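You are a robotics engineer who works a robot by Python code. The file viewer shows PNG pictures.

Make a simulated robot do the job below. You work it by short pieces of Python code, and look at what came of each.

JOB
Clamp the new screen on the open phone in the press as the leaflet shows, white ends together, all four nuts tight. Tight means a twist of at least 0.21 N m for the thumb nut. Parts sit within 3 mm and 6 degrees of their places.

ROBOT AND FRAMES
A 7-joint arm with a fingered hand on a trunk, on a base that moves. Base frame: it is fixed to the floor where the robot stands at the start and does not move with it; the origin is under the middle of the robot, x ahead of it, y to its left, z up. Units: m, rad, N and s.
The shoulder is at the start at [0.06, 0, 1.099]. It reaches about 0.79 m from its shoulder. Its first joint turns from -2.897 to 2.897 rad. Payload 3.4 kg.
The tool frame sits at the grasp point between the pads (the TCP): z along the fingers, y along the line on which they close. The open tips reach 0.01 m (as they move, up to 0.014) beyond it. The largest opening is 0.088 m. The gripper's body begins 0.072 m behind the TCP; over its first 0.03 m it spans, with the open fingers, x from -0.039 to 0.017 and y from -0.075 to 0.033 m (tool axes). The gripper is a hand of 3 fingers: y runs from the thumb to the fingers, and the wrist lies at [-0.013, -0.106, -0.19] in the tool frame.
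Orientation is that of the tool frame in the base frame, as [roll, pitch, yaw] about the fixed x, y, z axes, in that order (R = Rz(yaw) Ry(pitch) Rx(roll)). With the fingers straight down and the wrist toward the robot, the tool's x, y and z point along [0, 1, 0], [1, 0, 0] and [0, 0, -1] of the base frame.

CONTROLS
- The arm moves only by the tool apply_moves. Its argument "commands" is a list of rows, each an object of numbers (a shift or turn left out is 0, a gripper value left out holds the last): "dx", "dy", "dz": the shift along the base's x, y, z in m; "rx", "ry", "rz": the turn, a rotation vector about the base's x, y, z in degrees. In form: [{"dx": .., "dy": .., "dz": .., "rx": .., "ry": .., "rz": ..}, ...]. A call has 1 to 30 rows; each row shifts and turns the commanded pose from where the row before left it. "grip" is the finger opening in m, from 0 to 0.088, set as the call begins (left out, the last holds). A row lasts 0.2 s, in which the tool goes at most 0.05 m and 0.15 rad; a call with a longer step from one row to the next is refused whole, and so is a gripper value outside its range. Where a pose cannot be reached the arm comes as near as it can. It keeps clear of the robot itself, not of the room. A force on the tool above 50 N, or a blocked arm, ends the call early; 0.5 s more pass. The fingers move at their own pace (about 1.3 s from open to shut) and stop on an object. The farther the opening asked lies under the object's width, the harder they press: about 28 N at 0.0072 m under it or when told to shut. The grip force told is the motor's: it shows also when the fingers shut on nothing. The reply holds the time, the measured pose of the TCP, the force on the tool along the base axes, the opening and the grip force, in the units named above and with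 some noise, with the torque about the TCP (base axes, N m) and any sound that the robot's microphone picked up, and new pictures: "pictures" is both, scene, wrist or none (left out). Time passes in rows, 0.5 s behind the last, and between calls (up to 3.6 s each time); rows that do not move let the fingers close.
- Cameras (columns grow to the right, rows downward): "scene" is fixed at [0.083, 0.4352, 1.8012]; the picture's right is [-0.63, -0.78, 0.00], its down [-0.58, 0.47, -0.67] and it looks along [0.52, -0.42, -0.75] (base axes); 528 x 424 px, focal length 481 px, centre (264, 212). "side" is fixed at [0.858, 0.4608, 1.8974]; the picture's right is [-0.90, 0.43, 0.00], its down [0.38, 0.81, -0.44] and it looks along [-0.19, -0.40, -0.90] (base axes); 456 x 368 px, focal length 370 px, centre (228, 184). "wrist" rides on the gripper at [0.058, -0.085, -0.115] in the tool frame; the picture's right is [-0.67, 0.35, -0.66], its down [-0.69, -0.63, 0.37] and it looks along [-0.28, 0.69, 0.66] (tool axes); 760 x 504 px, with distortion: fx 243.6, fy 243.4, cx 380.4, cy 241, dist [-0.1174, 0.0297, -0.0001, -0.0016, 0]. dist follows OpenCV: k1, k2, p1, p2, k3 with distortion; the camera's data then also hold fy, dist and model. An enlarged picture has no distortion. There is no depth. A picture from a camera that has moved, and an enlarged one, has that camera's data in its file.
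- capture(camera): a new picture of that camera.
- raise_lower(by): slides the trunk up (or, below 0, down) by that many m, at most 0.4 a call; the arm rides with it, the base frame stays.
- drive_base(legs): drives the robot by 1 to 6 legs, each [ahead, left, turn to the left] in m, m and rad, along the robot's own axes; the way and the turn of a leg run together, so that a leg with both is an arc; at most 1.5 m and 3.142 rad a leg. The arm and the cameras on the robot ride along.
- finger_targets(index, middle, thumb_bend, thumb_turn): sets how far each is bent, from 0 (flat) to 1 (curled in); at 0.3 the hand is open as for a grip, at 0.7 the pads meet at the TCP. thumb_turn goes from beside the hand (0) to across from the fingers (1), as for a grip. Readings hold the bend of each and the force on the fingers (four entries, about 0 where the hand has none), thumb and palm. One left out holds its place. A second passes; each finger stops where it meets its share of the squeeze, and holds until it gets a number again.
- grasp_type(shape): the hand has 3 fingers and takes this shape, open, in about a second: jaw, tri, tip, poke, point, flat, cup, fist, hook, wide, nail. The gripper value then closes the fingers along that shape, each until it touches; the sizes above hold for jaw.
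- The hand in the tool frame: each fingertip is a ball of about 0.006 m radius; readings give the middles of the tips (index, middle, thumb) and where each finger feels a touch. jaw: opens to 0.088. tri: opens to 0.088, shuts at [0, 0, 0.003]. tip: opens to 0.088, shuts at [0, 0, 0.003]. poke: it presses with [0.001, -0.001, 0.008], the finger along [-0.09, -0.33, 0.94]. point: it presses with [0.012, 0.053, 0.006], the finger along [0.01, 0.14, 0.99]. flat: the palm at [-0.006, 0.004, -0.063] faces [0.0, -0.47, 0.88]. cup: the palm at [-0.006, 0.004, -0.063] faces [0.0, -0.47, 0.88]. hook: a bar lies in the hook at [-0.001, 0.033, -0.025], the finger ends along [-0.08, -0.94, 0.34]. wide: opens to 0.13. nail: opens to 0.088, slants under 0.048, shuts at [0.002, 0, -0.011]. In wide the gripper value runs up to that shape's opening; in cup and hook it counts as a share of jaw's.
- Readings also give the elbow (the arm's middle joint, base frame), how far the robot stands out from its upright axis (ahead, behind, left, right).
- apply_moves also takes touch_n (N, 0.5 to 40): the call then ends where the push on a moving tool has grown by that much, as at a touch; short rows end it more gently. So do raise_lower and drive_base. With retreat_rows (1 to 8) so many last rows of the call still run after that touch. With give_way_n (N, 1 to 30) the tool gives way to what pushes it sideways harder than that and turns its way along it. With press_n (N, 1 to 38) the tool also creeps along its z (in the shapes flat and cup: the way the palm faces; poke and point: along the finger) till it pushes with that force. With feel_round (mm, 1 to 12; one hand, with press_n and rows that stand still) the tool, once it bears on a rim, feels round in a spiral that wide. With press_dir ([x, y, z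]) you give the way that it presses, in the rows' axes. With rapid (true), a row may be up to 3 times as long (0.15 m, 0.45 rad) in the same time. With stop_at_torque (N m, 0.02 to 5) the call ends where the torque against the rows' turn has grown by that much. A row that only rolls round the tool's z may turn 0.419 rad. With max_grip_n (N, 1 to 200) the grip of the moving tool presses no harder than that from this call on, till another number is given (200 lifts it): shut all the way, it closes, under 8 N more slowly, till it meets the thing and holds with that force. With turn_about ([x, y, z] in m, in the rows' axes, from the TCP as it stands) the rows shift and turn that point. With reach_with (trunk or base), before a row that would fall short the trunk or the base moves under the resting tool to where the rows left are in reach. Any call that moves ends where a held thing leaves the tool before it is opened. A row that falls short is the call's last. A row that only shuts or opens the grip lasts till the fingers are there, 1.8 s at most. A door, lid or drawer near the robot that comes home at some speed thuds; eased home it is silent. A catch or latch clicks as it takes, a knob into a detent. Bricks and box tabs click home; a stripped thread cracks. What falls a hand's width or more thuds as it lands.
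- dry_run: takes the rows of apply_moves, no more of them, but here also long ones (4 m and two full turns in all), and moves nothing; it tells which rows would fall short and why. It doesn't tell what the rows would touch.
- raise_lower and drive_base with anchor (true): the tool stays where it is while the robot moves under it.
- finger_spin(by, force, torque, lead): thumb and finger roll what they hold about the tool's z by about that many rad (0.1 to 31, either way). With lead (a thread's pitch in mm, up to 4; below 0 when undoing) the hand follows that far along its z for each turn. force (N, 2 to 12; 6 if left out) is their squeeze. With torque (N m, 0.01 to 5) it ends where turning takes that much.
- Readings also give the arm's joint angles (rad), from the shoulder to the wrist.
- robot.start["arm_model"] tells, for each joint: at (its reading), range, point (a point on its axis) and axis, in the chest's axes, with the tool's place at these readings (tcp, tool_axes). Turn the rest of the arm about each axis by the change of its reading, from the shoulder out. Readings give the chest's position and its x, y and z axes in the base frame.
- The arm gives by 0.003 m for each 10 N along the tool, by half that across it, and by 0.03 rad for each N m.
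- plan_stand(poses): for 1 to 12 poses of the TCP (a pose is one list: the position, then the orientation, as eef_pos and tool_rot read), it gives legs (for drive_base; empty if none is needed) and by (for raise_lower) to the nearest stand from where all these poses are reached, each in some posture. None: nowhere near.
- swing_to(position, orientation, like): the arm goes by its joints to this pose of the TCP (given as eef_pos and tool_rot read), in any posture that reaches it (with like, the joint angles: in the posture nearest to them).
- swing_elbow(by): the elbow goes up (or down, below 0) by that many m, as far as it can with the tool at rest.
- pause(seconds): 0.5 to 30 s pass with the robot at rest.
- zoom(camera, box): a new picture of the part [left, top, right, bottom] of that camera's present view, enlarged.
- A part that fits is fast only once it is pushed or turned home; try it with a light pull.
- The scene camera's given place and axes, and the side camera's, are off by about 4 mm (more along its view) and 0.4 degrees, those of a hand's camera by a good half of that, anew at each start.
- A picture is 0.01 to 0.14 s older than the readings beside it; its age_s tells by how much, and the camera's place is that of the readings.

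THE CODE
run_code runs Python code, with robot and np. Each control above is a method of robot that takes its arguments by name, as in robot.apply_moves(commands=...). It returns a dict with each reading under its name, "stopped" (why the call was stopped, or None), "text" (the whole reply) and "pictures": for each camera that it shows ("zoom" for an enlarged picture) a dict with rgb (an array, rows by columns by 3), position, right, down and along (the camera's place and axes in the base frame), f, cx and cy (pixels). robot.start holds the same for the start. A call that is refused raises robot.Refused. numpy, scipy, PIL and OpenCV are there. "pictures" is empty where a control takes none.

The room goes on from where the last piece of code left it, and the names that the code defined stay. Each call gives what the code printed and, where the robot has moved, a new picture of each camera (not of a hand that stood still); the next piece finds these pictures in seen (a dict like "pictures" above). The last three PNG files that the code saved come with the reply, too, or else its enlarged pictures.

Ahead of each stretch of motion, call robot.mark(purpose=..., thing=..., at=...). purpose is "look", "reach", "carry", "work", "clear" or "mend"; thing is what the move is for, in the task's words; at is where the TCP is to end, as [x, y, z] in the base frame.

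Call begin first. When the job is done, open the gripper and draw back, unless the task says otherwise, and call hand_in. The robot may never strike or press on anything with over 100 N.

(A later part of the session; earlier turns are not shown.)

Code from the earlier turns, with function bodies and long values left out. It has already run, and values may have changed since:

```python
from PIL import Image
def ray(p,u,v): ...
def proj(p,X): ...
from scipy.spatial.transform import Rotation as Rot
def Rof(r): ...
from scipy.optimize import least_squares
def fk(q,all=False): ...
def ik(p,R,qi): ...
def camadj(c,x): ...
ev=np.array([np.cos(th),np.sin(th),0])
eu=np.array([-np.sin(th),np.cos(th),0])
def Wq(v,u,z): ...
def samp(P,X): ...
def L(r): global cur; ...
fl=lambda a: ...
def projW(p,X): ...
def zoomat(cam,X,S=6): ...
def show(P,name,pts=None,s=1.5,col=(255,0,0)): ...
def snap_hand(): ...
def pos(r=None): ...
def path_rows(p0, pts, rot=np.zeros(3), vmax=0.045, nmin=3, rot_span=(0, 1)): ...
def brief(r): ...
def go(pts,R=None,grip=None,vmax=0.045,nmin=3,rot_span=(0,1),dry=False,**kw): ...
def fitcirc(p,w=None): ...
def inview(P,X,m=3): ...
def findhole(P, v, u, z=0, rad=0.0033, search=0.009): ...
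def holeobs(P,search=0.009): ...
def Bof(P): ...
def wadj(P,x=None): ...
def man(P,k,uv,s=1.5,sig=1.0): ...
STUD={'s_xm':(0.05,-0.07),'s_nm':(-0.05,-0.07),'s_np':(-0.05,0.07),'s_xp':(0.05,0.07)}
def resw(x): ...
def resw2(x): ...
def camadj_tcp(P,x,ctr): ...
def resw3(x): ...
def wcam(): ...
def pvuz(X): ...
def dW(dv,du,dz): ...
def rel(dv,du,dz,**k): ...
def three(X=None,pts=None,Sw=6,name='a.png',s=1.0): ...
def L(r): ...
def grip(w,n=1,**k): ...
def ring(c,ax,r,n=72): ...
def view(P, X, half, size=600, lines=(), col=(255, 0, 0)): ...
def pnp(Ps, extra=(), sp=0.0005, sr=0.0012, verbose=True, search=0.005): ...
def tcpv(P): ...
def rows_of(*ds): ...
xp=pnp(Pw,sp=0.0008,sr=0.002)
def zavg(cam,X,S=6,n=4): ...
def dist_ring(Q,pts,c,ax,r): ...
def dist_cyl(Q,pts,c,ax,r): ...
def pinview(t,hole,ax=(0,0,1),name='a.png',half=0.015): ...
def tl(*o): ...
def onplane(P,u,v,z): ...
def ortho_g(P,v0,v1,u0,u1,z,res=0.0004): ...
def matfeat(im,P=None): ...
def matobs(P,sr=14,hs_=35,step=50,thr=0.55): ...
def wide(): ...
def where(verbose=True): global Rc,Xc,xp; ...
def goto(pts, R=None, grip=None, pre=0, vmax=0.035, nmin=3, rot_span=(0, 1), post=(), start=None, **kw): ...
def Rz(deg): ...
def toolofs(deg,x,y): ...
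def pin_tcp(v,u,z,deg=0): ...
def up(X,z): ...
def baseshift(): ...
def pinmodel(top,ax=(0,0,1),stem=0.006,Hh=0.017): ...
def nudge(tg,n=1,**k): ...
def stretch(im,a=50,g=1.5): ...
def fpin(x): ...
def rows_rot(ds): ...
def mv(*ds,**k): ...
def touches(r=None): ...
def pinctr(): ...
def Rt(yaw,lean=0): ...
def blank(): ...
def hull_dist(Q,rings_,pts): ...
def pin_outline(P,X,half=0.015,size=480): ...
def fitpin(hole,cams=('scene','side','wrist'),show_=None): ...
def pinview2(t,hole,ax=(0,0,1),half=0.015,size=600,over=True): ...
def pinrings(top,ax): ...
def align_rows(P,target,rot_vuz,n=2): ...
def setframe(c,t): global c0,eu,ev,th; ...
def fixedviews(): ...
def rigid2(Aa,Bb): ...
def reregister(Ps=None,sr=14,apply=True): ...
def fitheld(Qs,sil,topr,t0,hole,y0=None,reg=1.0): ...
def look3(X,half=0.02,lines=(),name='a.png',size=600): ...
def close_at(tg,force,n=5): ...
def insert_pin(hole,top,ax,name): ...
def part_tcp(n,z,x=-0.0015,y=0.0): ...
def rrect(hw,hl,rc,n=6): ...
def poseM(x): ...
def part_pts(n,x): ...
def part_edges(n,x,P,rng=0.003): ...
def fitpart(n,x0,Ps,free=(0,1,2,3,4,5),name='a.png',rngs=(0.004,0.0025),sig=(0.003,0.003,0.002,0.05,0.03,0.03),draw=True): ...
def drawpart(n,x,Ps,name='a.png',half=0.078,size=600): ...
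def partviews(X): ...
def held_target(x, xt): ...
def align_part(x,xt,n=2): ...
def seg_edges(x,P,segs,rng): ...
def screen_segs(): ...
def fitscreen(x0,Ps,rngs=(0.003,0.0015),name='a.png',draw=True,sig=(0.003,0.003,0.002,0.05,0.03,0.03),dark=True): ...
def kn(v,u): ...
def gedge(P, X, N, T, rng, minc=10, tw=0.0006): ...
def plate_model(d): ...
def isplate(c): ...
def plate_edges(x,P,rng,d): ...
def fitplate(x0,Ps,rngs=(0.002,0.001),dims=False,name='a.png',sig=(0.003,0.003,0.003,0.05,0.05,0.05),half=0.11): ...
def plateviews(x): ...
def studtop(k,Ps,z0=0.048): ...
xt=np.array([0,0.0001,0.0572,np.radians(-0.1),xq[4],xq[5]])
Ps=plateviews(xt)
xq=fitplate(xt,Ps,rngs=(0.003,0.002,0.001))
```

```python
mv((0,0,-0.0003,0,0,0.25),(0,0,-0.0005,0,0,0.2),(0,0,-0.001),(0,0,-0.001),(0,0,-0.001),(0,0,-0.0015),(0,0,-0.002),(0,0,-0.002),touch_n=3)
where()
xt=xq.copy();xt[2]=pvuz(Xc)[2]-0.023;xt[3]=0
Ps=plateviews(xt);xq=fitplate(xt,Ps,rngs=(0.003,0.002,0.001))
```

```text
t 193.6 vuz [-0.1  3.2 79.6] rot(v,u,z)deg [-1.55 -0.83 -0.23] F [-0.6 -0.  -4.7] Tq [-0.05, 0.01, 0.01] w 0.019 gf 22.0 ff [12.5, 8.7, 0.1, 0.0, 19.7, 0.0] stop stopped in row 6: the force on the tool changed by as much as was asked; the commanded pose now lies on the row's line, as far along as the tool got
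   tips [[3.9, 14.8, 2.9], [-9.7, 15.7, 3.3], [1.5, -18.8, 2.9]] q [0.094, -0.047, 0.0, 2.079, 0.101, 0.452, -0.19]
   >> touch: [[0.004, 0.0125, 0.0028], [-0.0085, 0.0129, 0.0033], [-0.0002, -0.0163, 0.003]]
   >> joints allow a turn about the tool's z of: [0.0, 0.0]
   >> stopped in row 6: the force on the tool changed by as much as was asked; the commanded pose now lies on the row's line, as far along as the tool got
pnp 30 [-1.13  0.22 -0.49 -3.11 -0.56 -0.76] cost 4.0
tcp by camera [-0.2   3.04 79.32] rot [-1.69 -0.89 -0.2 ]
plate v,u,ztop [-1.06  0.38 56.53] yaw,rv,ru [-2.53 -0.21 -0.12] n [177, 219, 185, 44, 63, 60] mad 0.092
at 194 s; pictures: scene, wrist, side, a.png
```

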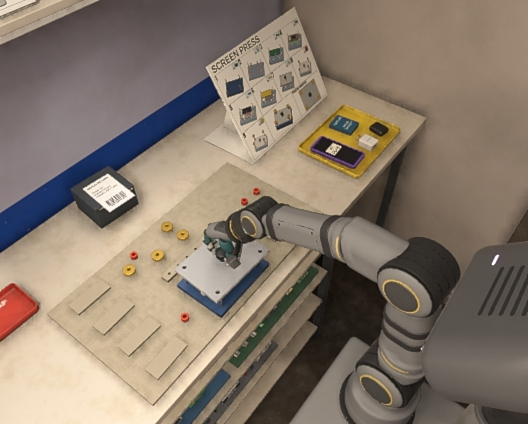

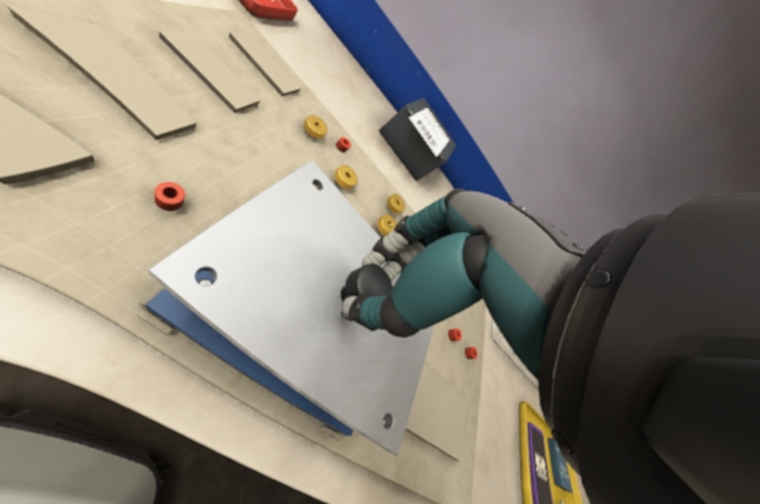

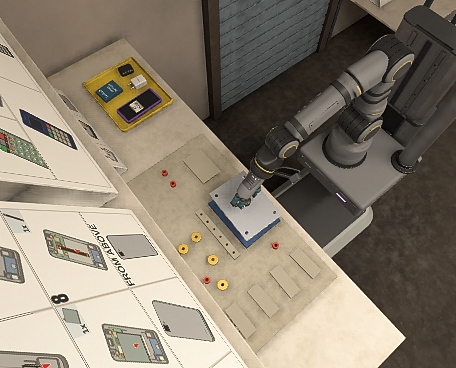

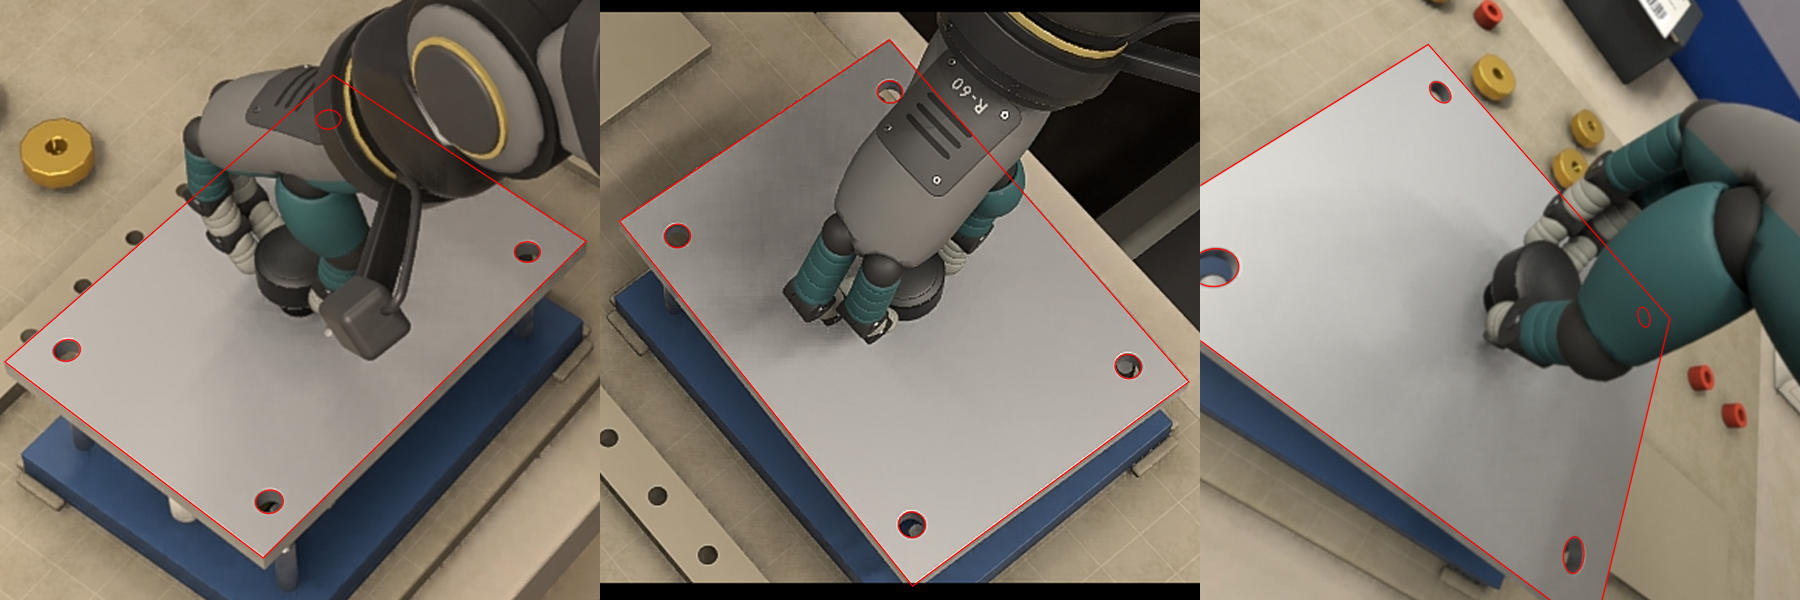

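```python
rows=align_part(xq,np.array([0,0,xq[2],xq[3]+np.radians(1.2),xq[4],xq[5]]),2)+[(0,0,-0.0004,0,0,0.5),(0,0,-0.0004,0,0,0.5),(0,0,-0.0004,0,0,0.4),(0,0,-0.0003,0,0,0)]
mv(*rows)
where()
xt=np.array([0,0,pvuz(Xc)[2]-0.023,np.radians(-0.5),0,0])
Ps=plateviews(xt);xq=fitplate(xt,Ps,rngs=(0.004,0.002,0.001))
```

```text
t 194.9 vuz [ 0.4  2.9 77.2] rot(v,u,z)deg [-1.41 -0.87  2.69] F [-0.1  0.9 -5.1] Tq [-0.01, -0.02, -0.05] w 0.019 gf 22.3 ff [12.1, 8.9, 0.0, 0.0, 20.4, 0.0] stop None
   tips [[3.9, 14.8, 2.9], [-9.7, 15.7, 3.3], [0.1, -19.3, 2.9]] q [0.093, -0.035, -0.019, 2.072, 0.195, 0.457, -0.33]
   >> touch: [[0.0031, 0.0125, 0.0031], [-0.009, 0.0132, 0.0028], [0.0001, -0.0158, 0.0031]]
   >> joints allow a turn about the tool's z of: [0.0, -2.443]
pnp 31 [-0.05  0.07 -0.48 -3.03 -2.75  0.08] cost 4.0
tcp by camera [ 0.91  2.48 77.95] rot [-1.67 -0.82  2.72]
plate v,u,ztop [ 0.41 -0.38 54.91] yaw,rv,ru [ 0.6  -0.31 -0.44] n [176, 226, 185, 44, 62, 60] mad 0.104
at 195 s; pictures: scene, wrist, side, a.png
```

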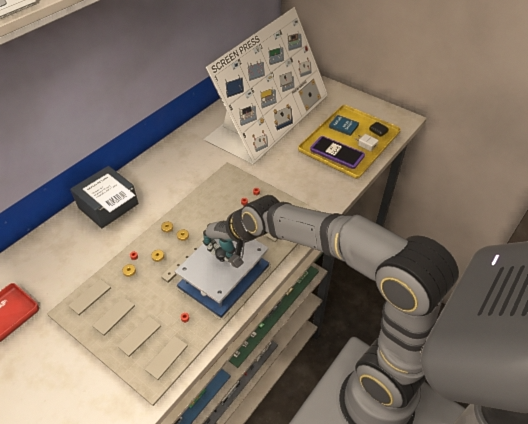

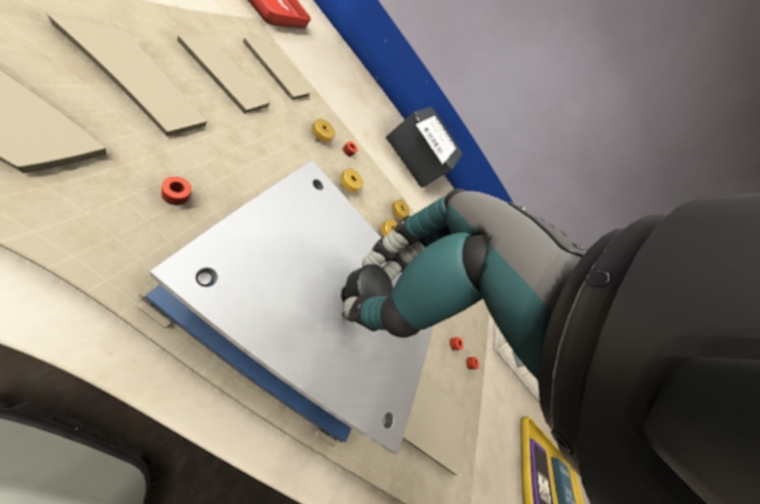

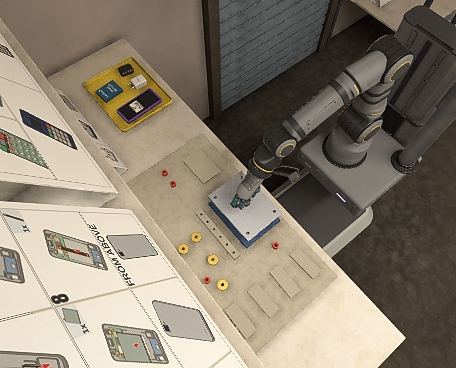

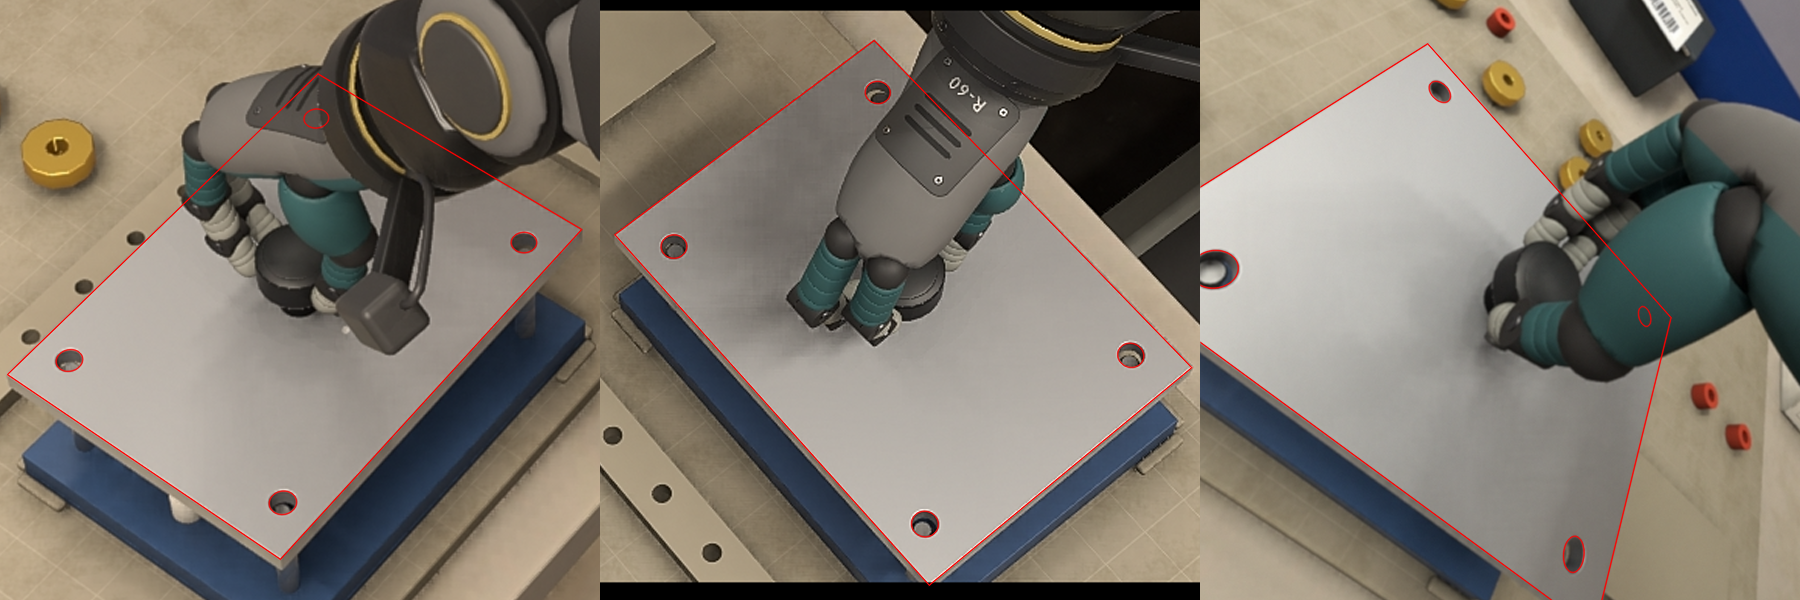

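```python
rows=[(-0.0002,0.0002,-0.0008,0,0,-0.2),(-0.0002,0.0002,-0.0012,0,0,-0.2),(0,0,-0.002),(0,0,-0.003)]+[(0,0,-0.004)]*4+[(0,0,-0.003),(0,0,-0.0015)]+[(0,0,-0.001)]*4
mv(*rows,touch_n=4.5)
where()
xt=np.array([0,0,pvuz(Xc)[2]-0.023,0,0,0])
Ps=plateviews(xt);xq=fitplate(xt,Ps,rngs=(0.004,0.002,0.001))
```

```text
t 198.3 vuz [ 0.4  2.6 49.8] rot(v,u,z)deg [-1.47 -0.81  2.18] F [ 0.4  1.6 -2.9] Tq [0.0, -0.02, -0.08] w 0.0191 gf 22.4 ff [11.8, 9.1, 0.0, 0.0, 21.0, 0.1] stop stopped in row 14: the force on the tool changed by as much as was asked; the commanded pose now lies on the row's line, as far along as the tool got
   tips [[3.9, 14.8, 2.9], [-9.7, 15.7, 3.3], [-0.8, -18.7, 1.4]] q [0.089, 0.009, -0.017, 2.121, 0.218, 0.367, -0.347]
   >> touch: [[0.003, 0.0126, 0.0029], [-0.0091, 0.0124, 0.0033], [-0.0003, -0.0168, 0.0022]]
   >> joints allow a turn about the tool's z of: [0.0, 0.0]
   >> stopped in row 14: the force on the tool changed by as much as was asked; the commanded pose now lies on the row's line, as far along as the tool got
pnp 38 [-1.02 -0.07  0.4  -1.9  -1.26 -0.09] cost 3.7
tcp by camera [ 1.09  2.83 49.65] rot [-1.69 -0.81  2.13]
plate v,u,ztop [ 0.55 -0.81 26.66] yaw,rv,ru [ 0.02 -0.2  -0.21] n [165, 211, 181, 43, 59, 54] mad 0.117
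at 198 s; pictures: scene, wrist, side, a.png
```

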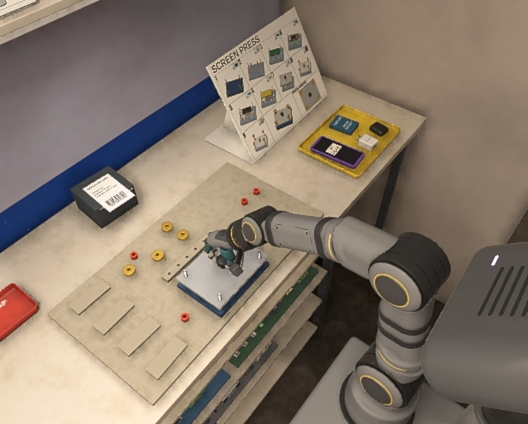

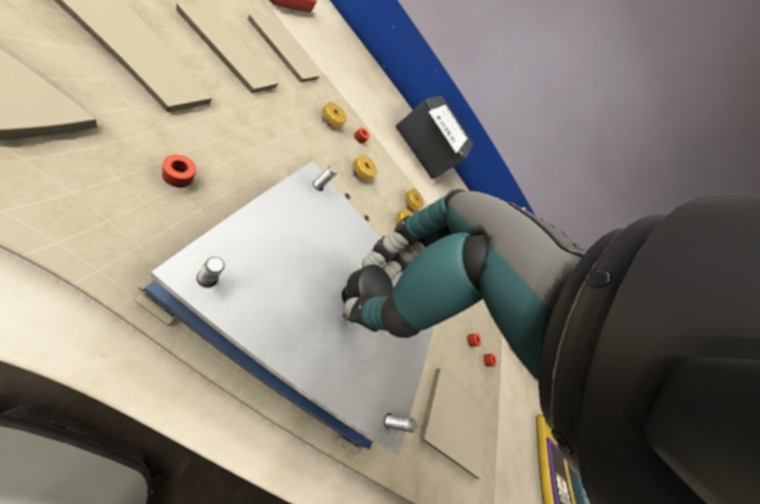

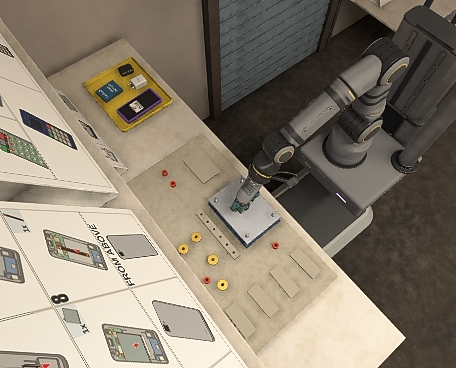

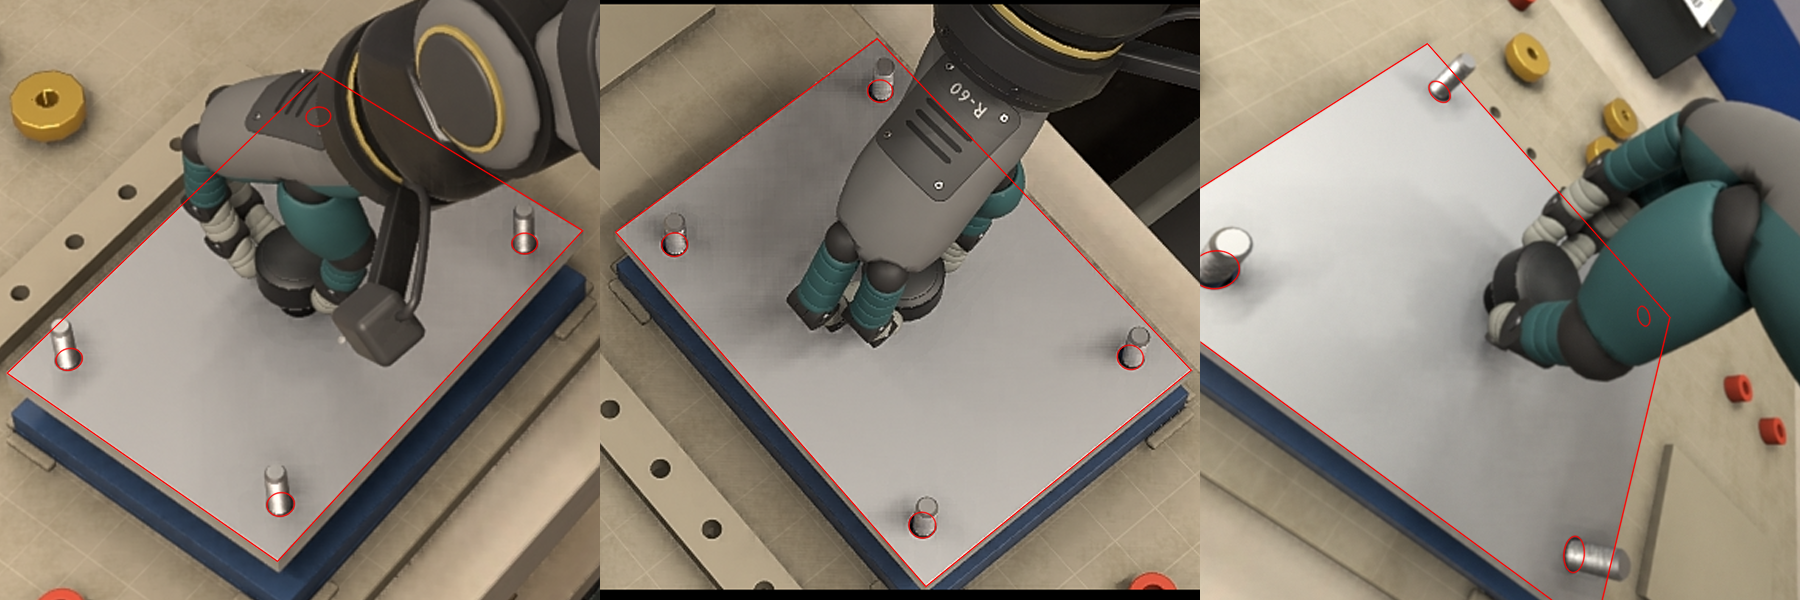

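```python
SL={'A':(0.1062,-0.2605),'B':(0.1084,-0.2118),'C':(0.2096,0.0875),'D':(-0.0032,0.1357)}
NU={'a':(0.2078,-0.0238),'b':(0.1581,-0.0285),'c':(0.1621,0.0544),'d':(0.1848,0.1252)}
SD=dict(R=0.009,r=0.0046,h=0.012)
def isred(c): return c[0]>55 and c[0]>1.9*c[1]
def cpose(x):
    B=np.c_[ev,eu,[0,0,1.]];return Wq(*x[:3]),B@Rot.from_rotvec([x[3],x[4],0]).as_matrix()
def cyl_edges(x,P,rng,d,test):
    o,R=cpose(x);out=[];cam=R.T@(P['position']-o);ac=np.arctan2(cam[1],cam[0]);m=[]
    for a in np.arange(0,2*np.pi,np.pi/18):
        n=np.array([np.cos(a),np.sin(a),0]);t=np.array([-n[1],n[0],0])
        m.append(('R',d['R']*n,n,t));m.append(('r',d['r']*n,-n,t))
        if np.cos(a-ac)>0.3: m.append(('b',d['R']*n-[0,0,d['h']],n,t))
    da=np.arccos(np.clip(d['R']/np.hypot(*cam[:2]),-1,1))
    for a in (ac-da,ac+da):
        n=np.array([np.cos(a),np.sin(a),0])
        for z in np.arange(0.002,d['h']-0.001,0.002): m.append(('s',d['R']*n-[0,0,z],n,np.array([0,0,1.])))
    for kind,loc,n,t in m:
        e=gedge(P,o+R@loc,R@n,R@t,min(rng,0.0015) if kind=='r' else rng,tw=0.0003)
        if e is None or not test(e[1]): continue
        if kind in 'bs' and test(e[2]): continue
        out.append((P,kind,loc,n,t,ray(P,*proj(P,o+R@(loc+n*e[0]))),e[0]))
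    return out
def cyl_lines(x,d):
    o,R=cpose(x);return [ring(o,R[:,2],d['R']),ring(o,R[:,2],d['r']),ring(o-R[:,2]*d['h'],R[:,2],d['R'])]
def fitcyl(x0,Ps,d=SD,test=isred,rngs=(0.002,0.001),dims=False,name='a.png',sig=(0.003,0.003,0.003,0.08,0.08),half=0.022,lab='sleeve'):
    x=np.array(x0,float);x0=x.copy();sig=np.array(sig)
    for rng in rngs:
        E=sum([cyl_edges(x,P,rng,d,test) for P in Ps],[])
        def f(y):
            o,R=cpose(y[:5]*sig+x0);r=[]
            for P,kind,loc,n,t,(ro,rd),e in E:
                if dims: loc=loc+n*0.001*(y[6] if kind=='r' else y[5])-(np.array([0,0,0.001*y[7]]) if kind=='b' else 0)
                m=np.cross(rd,R@t);m/=np.linalg.norm(m);r.append((o+R@loc-ro)@m/0.00015)
            return np.r_[r,y*0.5]
        s=least_squares(f,np.r_[(x-x0)/sig,[0,0,0]*dims],loss='cauchy');x=s.x[:5]*sig+x0
        if dims: d['R']+=s.x[5]*0.001;d['r']-=s.x[6]*0.001;d['h']+=s.x[7]*0.001
    print(lab,'v,u,ztop',np.round(x[:3]*1000,2),'rv,ru',np.round(np.degrees(x[3:]),1),'n',[sum(e[0] is P for e in E) for P in Ps],'mad',round(np.median(np.abs(s.fun))*0.15,3),{k:round(v*1000,2) for k,v in d.items()} if dims else '')
    im=np.hstack([view(P,Wq(*x[:3])-[0,0,d['h']/2],half,500,cyl_lines(x,d),col=(0,255,255))[0] for P in Ps[:3]])
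    if name: Image.fromarray(im).save(name)
    fitcyl.im=im
    return x
def cviews(X,Sw=6): return [zavg('scene',X,6,3),zavg('side',X,6,3),camadj(wadj(zoomat('wrist',X,Sw)),xp)]
ims=[];XS={}
for k in 'DABC':
    x=[*SL[k],-0.002,0,0];XS[k]=fitcyl(x,cviews(Wq(*x[:3])),dims=(k=='D'),sig=(0.003,0.003,0.003,1e-4,1e-4),rngs=(0.002,0.0015,0.001),lab=k);ims.append(fitcyl.im[100:400])
Image.fromarray(np.vstack(ims)).save('a.png')
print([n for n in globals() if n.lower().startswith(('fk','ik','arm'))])
```

```text
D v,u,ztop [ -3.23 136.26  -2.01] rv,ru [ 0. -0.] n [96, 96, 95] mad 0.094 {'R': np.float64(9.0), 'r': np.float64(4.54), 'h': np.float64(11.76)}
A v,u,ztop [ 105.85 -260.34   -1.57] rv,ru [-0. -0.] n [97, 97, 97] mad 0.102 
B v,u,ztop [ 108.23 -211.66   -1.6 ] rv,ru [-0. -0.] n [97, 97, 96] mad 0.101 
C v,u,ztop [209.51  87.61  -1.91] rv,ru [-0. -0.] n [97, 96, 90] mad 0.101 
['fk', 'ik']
at 198 s; pictures: a.png
```

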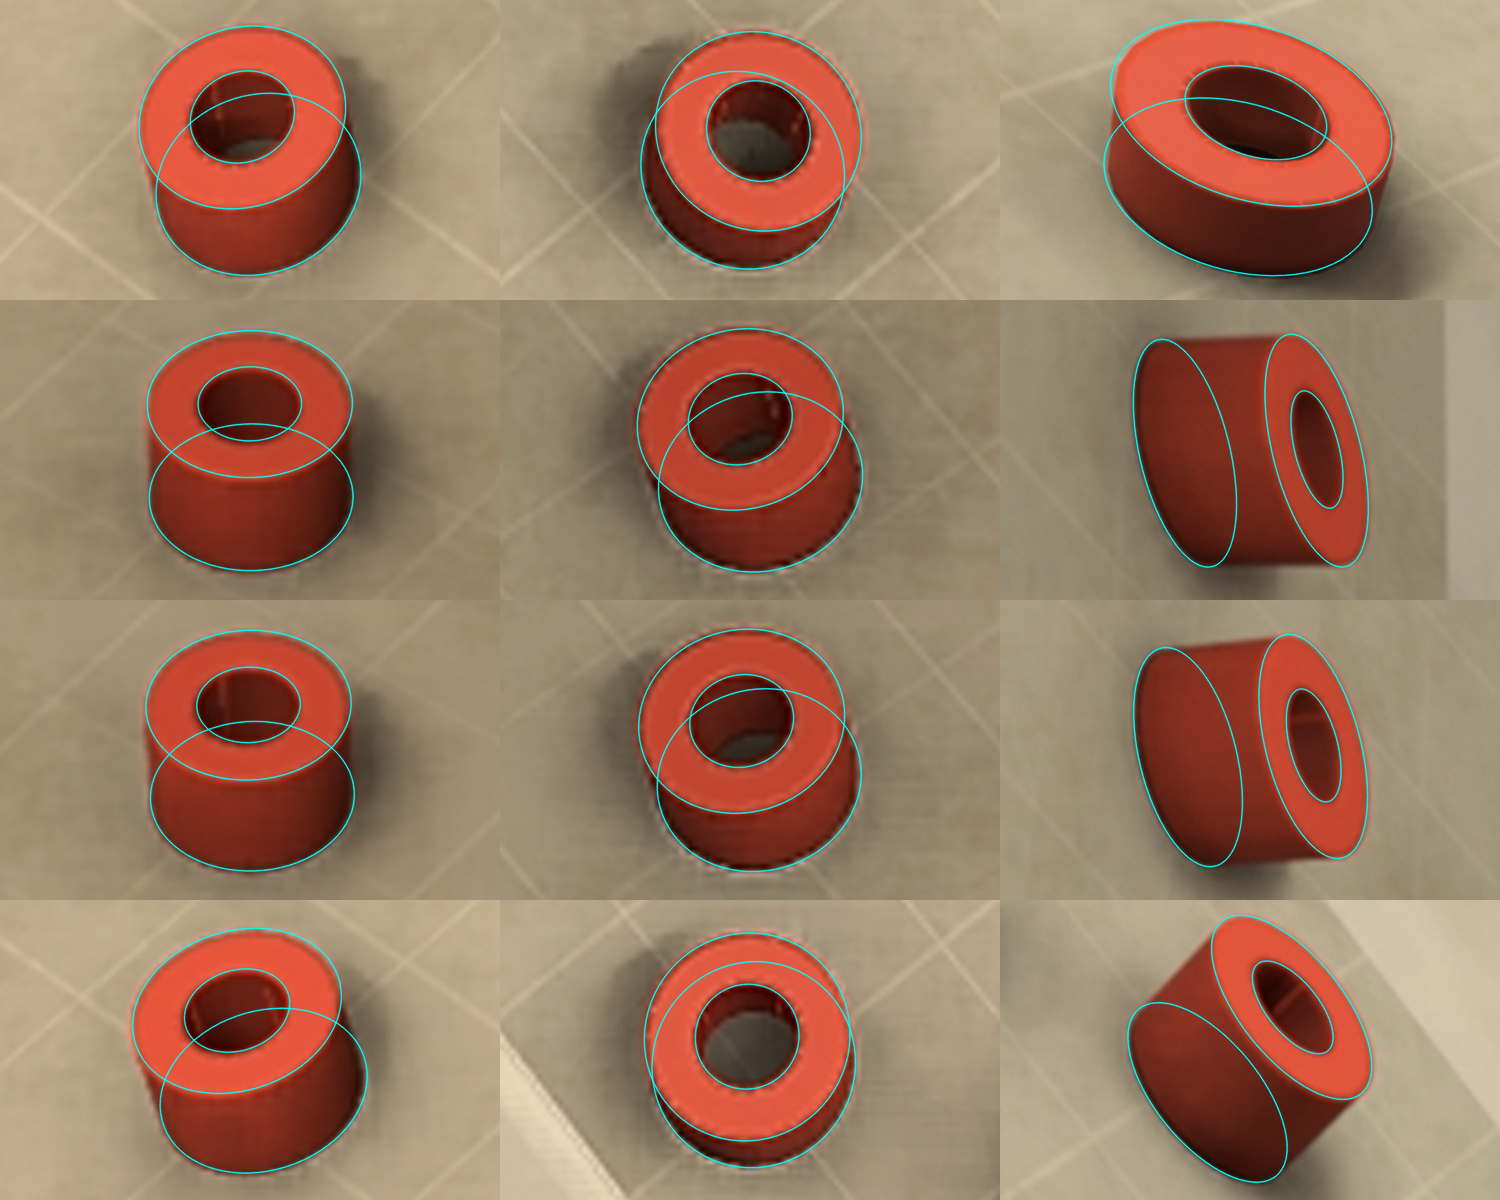

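```python
print(robot.start['arm_model'])
ims=[]
for k in 'cd':
    X=Wq(*NU[k],-0.005);ims.append(np.hstack([stretch(view(P,X,0.024,500)[0],10,1.3) for P in cviews(X)]))
Image.fromarray(np.vstack(ims)).save('a.png')
```

```text
{'at': [0.30177, -0.70686, -0.46164, 2.24851, 0.14347, 1.05243, -0.77911], 'range': [[-2.86234, 2.86234], [-1.46608, 2.05949], [-2.56563, 2.56563], [0.03491, 2.56563], [-2.86234, 2.86234], [-2.00713, 2.00713], [-3.00197, 3.00197]], 'point': [[0.0609, -0.0004, -0.1532], [0.0611, -0.0004, 0.0003], [0.0127, 0.0146, 0.0598], [-0.0824, 0.0283, 0.2184], [-0.0091, -0.0407, 0.2487], [0.1582, -0.1696, 0.2434], [0.2003, -0.1695, 0.1875]], 'axis': [[-0.001, 0.0004, -1.0], [0.2973, 0.9548, 0.0001], [-0.6193, 0.1927, 0.7612], [0.5898, 0.7541, 0.2889], [0.792, -0.61, -0.0249], [0.5613, 0.7115, 0.4228], [0.6011, 0.0007, -0.7992]], 'slides': [False, False, False, False, False, False, False], 'tcp': [0.264, -0.1567, 0.0535], 'tool_axes': [[-0.0004, 1.0, 0.0006], [1.0, 0.0004, -0.0009], [-0.0009, 0.0006, -1.0]]}
at 198 s; pictures: a.png
```

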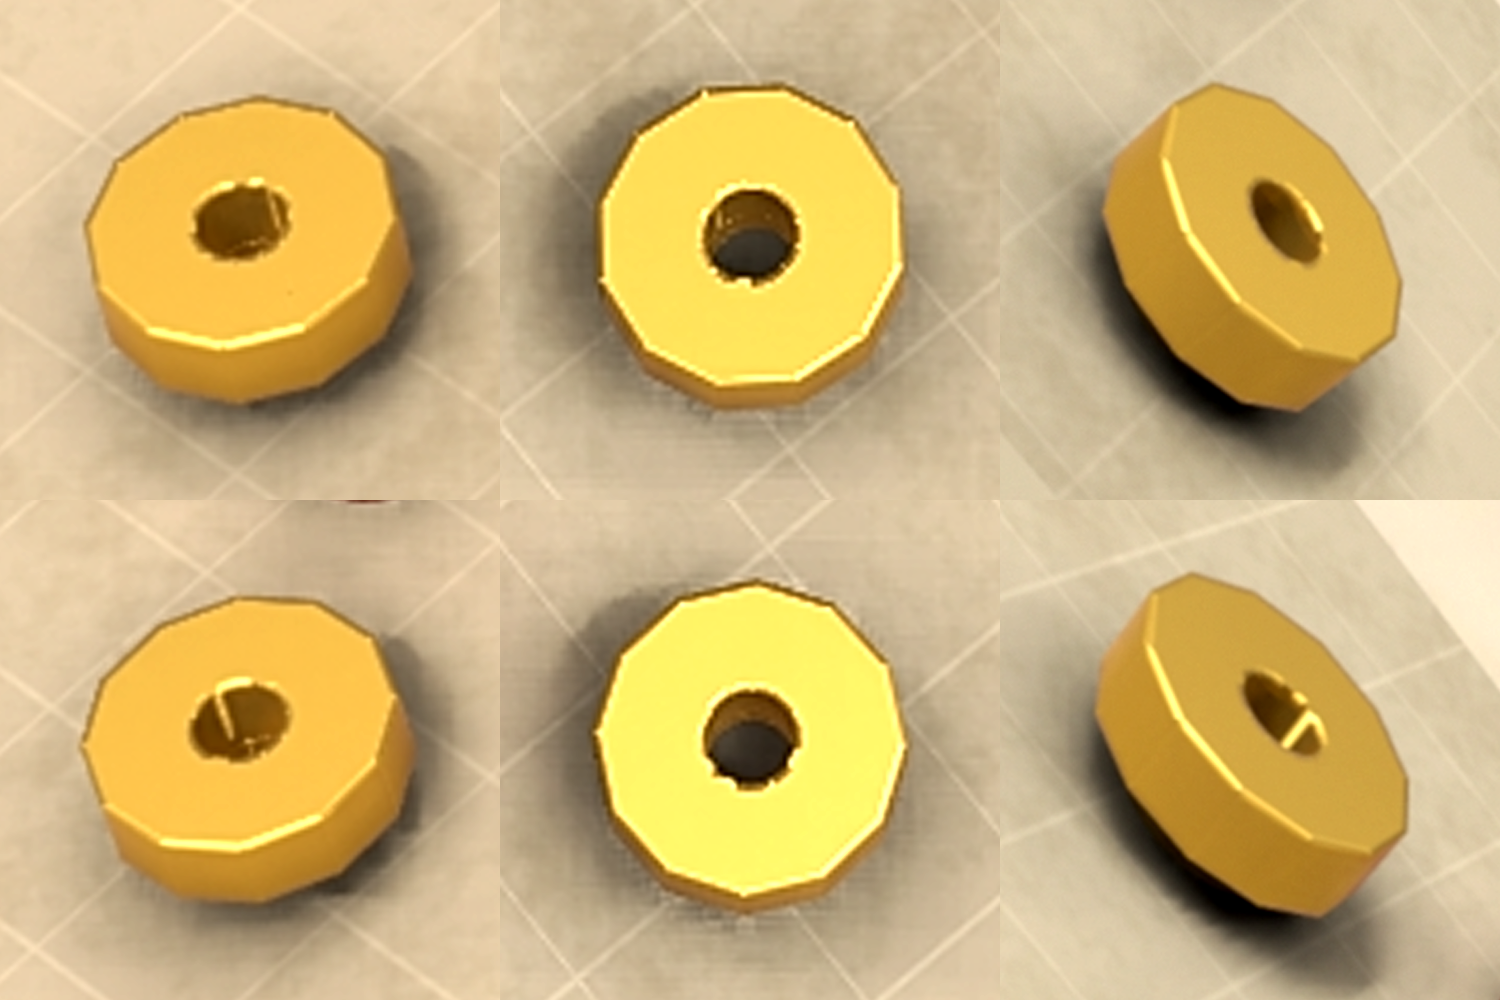

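```python
CH=np.array(cur['chest position']);CA=np.array(cur['chest axes']).T
def ikw(X,R,dz=0,qi=None):
    p=CA.T@(X-CH-[0,0,dz]);return ik(p,CA.T@R,np.array(cur['joint angles']) if qi is None else qi)
print(ikw(Xc,Rof(cur)))
for dz in (0,-0.08,-0.15):
    print('trunk',dz)
    for k,(v,u) in STUD.items():
        q,e=ikw(Wq(v,u,0.052),Rt(-5),dz);q1=q
        for y in range(-10,-50,-5): q1,e1=ikw(Wq(v,u,0.052),Rt(y),dz,q1)
        pts=fk(q,True)[2]
        print(' ',k,np.round(q,2),'-> yaw -45',np.round(q1,2),round(e1,4),'elbow z',round((CA@pts[3]+CH)[2]+dz,3))
    for k,(v,u) in list(SL.items())+list(NU.items()):
        q,e=ikw(Wq(v,u,-0.003),Rt(-10),dz);print('   ',k,np.round(q,2),round(e,4))
```

```text
(array([ 0.0915,  0.0064, -0.0192,  2.1211,  0.2268,  0.3662, -0.3582]), np.float64(1.1295876285279185e-07))
trunk 0
  s_xm [ 0.21  0.22 -0.06  1.84  0.29  0.45 -0.42] -> yaw -45 [-0.36  0.29 -0.5   1.8  -0.45  0.62  0.99] 0.0 elbow z 1.234
  s_nm [ 0.16 -0.12 -0.19  2.24  0.37  0.42 -0.58] -> yaw -45 [ 0.47 -0.11  0.35  2.22 -0.65  0.58  1.13] 0.0 elbow z 1.25
  s_np [ 0.25 -0.2   0.37  2.31 -0.14  0.39  0.32] -> yaw -45 [ 0.5  -0.06  0.85  2.16 -0.73  0.86  1.57] 0.0 elbow z 1.249
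  s_xp [-0.23  0.18 -0.13  1.9  -0.21  0.43  0.35] -> yaw -45 [-0.56  0.31 -0.32  1.74 -0.61  0.85  1.39] 0.0 elbow z 1.238
    A [ 0.61  0.79  0.05  1.17  0.38  0.62 -0.67] 0.0
    B [ 0.52  0.69  0.04  1.34  0.36  0.53 -0.6 ] 0.0
    C [-0.29  0.9  -0.29  1.    0.05  0.64  0.3 ] 0.0
    D [-0.5   0.16 -0.16  2.13 -0.81  0.39  1.2 ] 0.0
    a [-0.03  0.88 -0.19  1.03  0.14  0.6   0.02] 0.0
    b [-0.04  0.66 -0.2   1.4   0.16  0.45 -0.04] 0.0
    c [-0.29  0.68 -0.31  1.38  0.08  0.47  0.21] 0.0
    d [-0.42  0.82 -0.35  1.16  0.02  0.59  0.4 ] 0.0
trunk -0.08
  s_xm [ 0.18  0.14 -0.1   1.68  0.21  0.69 -0.31] -> yaw -45 [-0.11  0.18 -0.21  1.63 -0.47  0.86  0.91] 0.0 elbow z 1.161
  s_nm [ 0.19 -0.22 -0.15  2.07  0.21  0.67 -0.4 ] -> yaw -45 [ 0.45 -0.21  0.31  2.05 -0.43  0.8   0.86] 0.0 elbow z 1.169
  s_np [ 0.19 -0.3   0.29  2.13 -0.04  0.66  0.21] -> yaw -45 [ 0.46 -0.19  0.75  1.99 -0.51  1.02  1.28] 0.0 elbow z 1.166
  s_xp [-0.1   0.09  0.01  1.74 -0.18  0.68  0.29] -> yaw -45 [-0.31  0.23 -0.03  1.57 -0.63  1.07  1.28] 0.0 elbow z 1.164
    A [ 0.57  0.72 -0.01  1.02  0.35  0.83 -0.59] 0.0
    B [ 0.47  0.6  -0.04  1.21  0.34  0.74 -0.52] 0.0
    C [-0.25  0.85 -0.25  0.83  0.01  0.86  0.29] 0.0
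    D [-0.16  0.01  0.19  2.01 -0.55  0.61  0.89] 0.0
    a [-0.01  0.82 -0.18  0.86  0.1   0.82  0.04] 0.0
    b [-0.02  0.57 -0.18  1.27  0.1   0.66  0.01] 0.0
    c [-0.24  0.58 -0.25  1.26 -0.01  0.68  0.24] 0.0
    d [-0.37  0.74 -0.28  1.01 -0.05  0.8   0.4 ] 0.0
trunk -0.15
  s_xm [ 0.17  0.13 -0.1   1.47  0.17  0.91 -0.26] -> yaw -45 [-0.06  0.17 -0.15  1.42 -0.42  1.06  0.8 ] 0.0 elbow z 1.091
  s_nm [ 0.2  -0.24 -0.13  1.86  0.17  0.9  -0.33] -> yaw -45 [ 0.38 -0.22  0.23  1.84 -0.37  1.01  0.75] 0.0 elbow z 1.099
  s_np [ 0.16 -0.31  0.25  1.92 -0.03  0.89  0.18] -> yaw -45 [ 0.36 -0.19  0.63  1.78 -0.47  1.21  1.15] 0.0 elbow z 1.096
  s_xp [-0.08  0.08  0.04  1.53 -0.15  0.9   0.24] -> yaw -45 [-0.27  0.22  0.01  1.35 -0.58  1.26  1.15] 0.0 elbow z 1.094
    A [ 0.56  0.75 -0.04  0.75  0.32  1.06 -0.5 ] 0.0
    B [ 0.45  0.6  -0.07  1.    0.3   0.95 -0.44] 0.0
    C [-0.18  0.98 -0.21  0.36  0.02  1.19  0.27] 0.0001
    D [-0.07 -0.05  0.28  1.85 -0.4   0.8   0.71] 0.0
    a [ 0.03  0.91 -0.16  0.47  0.09  1.11  0.06] 0.0
    b [-0.    0.55 -0.16  1.07  0.07  0.88  0.02] 0.0
    c [-0.2   0.56 -0.2   1.06 -0.03  0.9   0.23] 0.0
    d [-0.32  0.76 -0.24  0.74 -0.05  1.04  0.36] 0.0
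at 198 s; pictures: none, as the robot has not moved
```

```python
robot.mark(purpose='clear',thing='top plate',at=fl(up(Xc,0.09)))
grip(0.038)
where()
def sleeve_tcp(k,z,yaw,x=-0.0012,y=0.001):
    o=toolofs(yaw,x,y);return Wq(XS[k][0]-o[0],XS[k][1]-o[1],z)
YAW=-10
robot.mark(purpose='reach',thing='red sleeve 1',at=fl(sleeve_tcp('B',-0.003,YAW)))
tg=sleeve_tcp('B',0.115,YAW)
goto([up(Xc,0.085),up(Xc,0.11),(up(Xc,0.115)+tg)/2,tg],Rt(YAW),rot_span=(0.15,1))
r=L(robot.raise_lower(by=-0.09));brief(r)
where()
Ps=plateviews(xq);xq=fitplate(xq,Ps[:2],name='b.png')
XS['B']=fitcyl(XS['B'],cviews(Wq(*XS['B'][:3])),sig=(0.003,0.003,0.003,1e-4,1e-4))
```

```text
t 199.4 vuz [ 1.   3.3 49. ] rot(v,u,z)deg [-1.7  -0.81  2.23] F [-0.  -0.1  0.6] Tq [0.01, 0.0, -0.01] w 0.0359 gf 0.1 ff [0.1, 0.0, 0.1, 0.0, 0.0, 0.0] stop None
   tips [[5.7, 25.3, 3.6], [-10.4, 23.4, 2.7], [0.2, -27.5, 3.1]] q [0.091, 0.007, -0.019, 2.124, 0.225, 0.363, -0.356]
   >> mean force: [-0.37, 0.96, -1.25]
   >> joints allow a turn about the tool's z of: [0.0, 0.0]
pnp 35 [ 0.03 -0.37  0.03 -2.13 -2.56 -0.46] cost 3.6
tcp by camera [ 0.41  2.45 49.29] rot [-1.71 -0.87  2.23]
t 202.5 vuz [ 108.7 -211.1  113.6] rot(v,u,z)deg [ 0.06  0.02 -9.87] F [-0.3 -0.9  0.7] Tq [0.01, 0.02, 0.04] w 0.0365 gf 0.1 ff [0.1, 0.0, 0.1, 0.0, 0.0, 0.0] stop None
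   tips [[5.7, 25.3, 3.6], [-10.4, 23.4, 2.7], [-0.3, -25.8, 3.1]] q [0.391, 0.59, -0.162, 1.117, 0.394, 0.853, -0.511]
   >> joints allow a turn about the tool's z of: [1.396, -0.698]
t 204.2 vuz [ 107.5 -211.3   26.9] rot(v,u,z)deg [ 0.05 -0.1  -9.87] F [-0.1  0.7 -0.2] Tq [-0.01, -0.02, 0.02] w 0.0365 gf 0.2 ff [0.0, 0.0, 0.0, 0.0, 0.0, 0.1] stop None
   tips [[5.7, 25.3, 3.6], [-10.4, 23.4, 2.7], [-0.3, -25.8, 3.1]] q [0.391, 0.586, -0.162, 1.121, 0.393, 0.852, -0.51]
pnp 51 [-0.07 -0.77  0.3  -3.4  -1.27  0.05] cost 4.1
tcp by camera [ 107.54 -210.68   25.95] rot [-0.14 -0.09 -9.96]
plate v,u,ztop [ 0.2  -0.63 26.4 ] yaw,rv,ru [-0.   -0.07 -0.15] n [225, 236] mad 0.113 
sleeve v,u,ztop [ 108.3  -211.83   -1.7 ] rv,ru [-0. -0.] n [97, 97, 96] mad 0.14
at 204 s; pictures: scene, wrist, side, b.png, a.png
```

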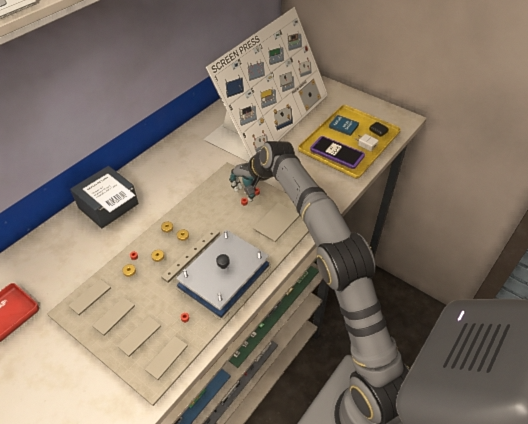

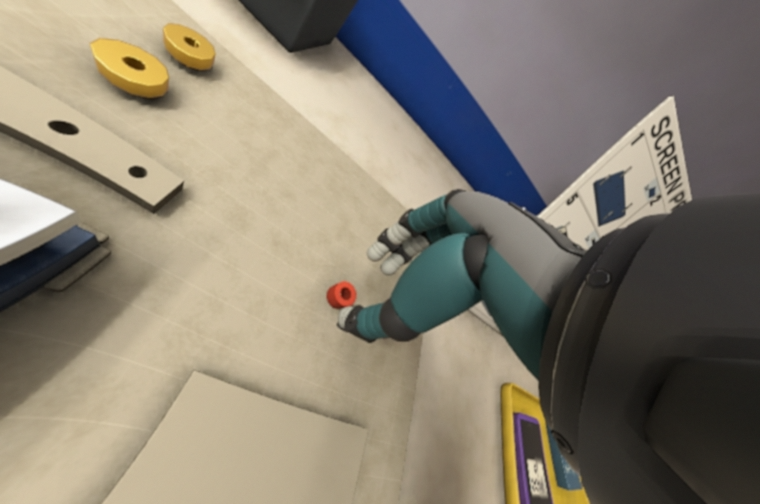

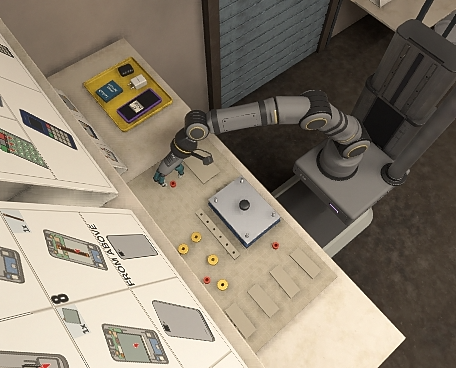

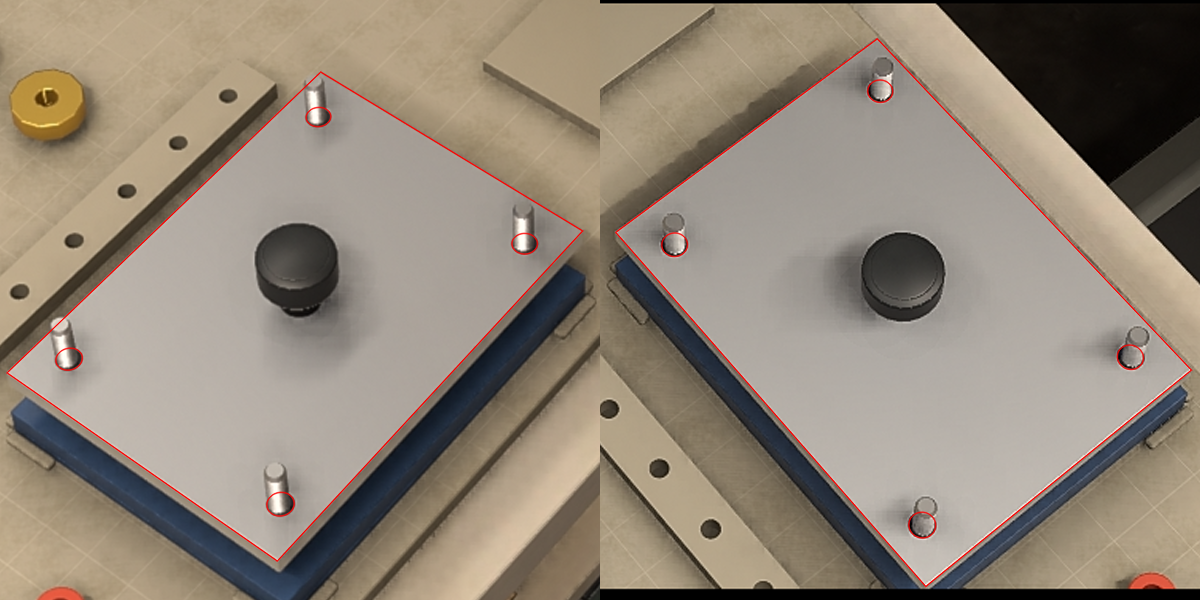

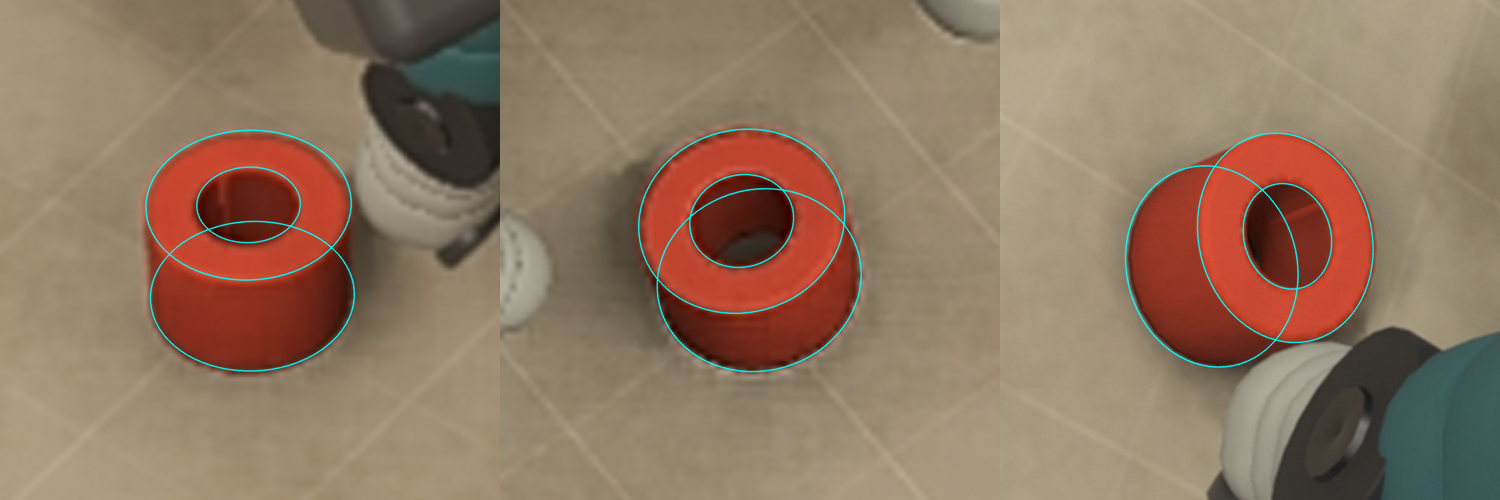

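```python
def take_sleeve(k,yaw,force=8,down=True):
    tg=sleeve_tcp(k,-0.0028,yaw)
    if down:
        goto([up(tg,0.012),tg],None,vmax=0.014,grip=0.030)
        where()
    close_at(tg,force,n=5)
    where();pinctr()
    x=fitcyl(XS[k],cviews(Wq(*XS[k][:3])),rngs=(0.003,0.0015,0.001))
    print('in tool',np.round(Rc.T@(Wq(*x[:3])-Xc)*1000,1));return x
xh=take_sleeve('B',YAW)
```

```text
t 205.6 vuz [ 107.3 -210.3   -3.4] rot(v,u,z)deg [ 0.05 -0.1  -9.87] F [-0.   0.6  0.2] Tq [0.0, -0.02, 0.01] w 0.0286 gf 0.1 ff [0.1, 0.0, 0.0, 0.1, 0.0, 0.0] stop None
   tips [[4.7, 21.3, 2.8], [-9.5, 21.0, 3.1], [0.3, -20.9, 3.1]] q [0.398, 0.595, -0.145, 1.199, 0.41, 0.768, -0.546]
   >> joints allow a turn about the tool's z of: [1.396, -0.698]
pnp 44 [ 0.37 -0.48 -0.15 -1.91 -0.72  0.17] cost 2.3
tcp by camera [ 107.77 -211.03   -3.54] rot [-0.12 -0.07 -9.95]
t 207.5 vuz [ 108.6 -210.7   -2.7] rot(v,u,z)deg [ 0.05 -0.1  -9.87] F [0.4 0.9 0.7] Tq [-0.01, -0.02, 0.03] w 0.0098 gf 8.0 ff [4.5, 2.6, 0.0, 0.1, 7.1, 0.0] stop None
   tips [[4.7, 10.3, 4.3], [-10.2, 12.9, 3.0], [-0.5, -11.3, 2.0]] q [0.396, 0.593, -0.145, 1.199, 0.41, 0.768, -0.545]
   >> mean force: [0.2, -0.08, 0.36]
   >> touch: [[0.0033, 0.0071, 0.003], [-0.0086, 0.009, 0.0026], [-0.0014, -0.0076, 0.0027]]
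   >> joints allow a turn about the tool's z of: [1.396, -0.698]
pnp 45 [ 0.01 -0.21 -0.06 -1.68  0.04 -1.19] cost 2.4
tcp by camera [ 107.59 -210.45   -2.69] rot [-0.15 -0.09 -9.95]
pin by touch: tool [-3.7  1.2] 9.2 world [ 108.2 -214.4   -5.4]
sleeve v,u,ztop [ 108.4  -213.51   -1.33] rv,ru [-0.2  1.8] n [40, 75, 47] mad 0.111 
in tool [-2.9  1.3 -1.3]
at 208 s; pictures: scene, wrist, side, a.png
```

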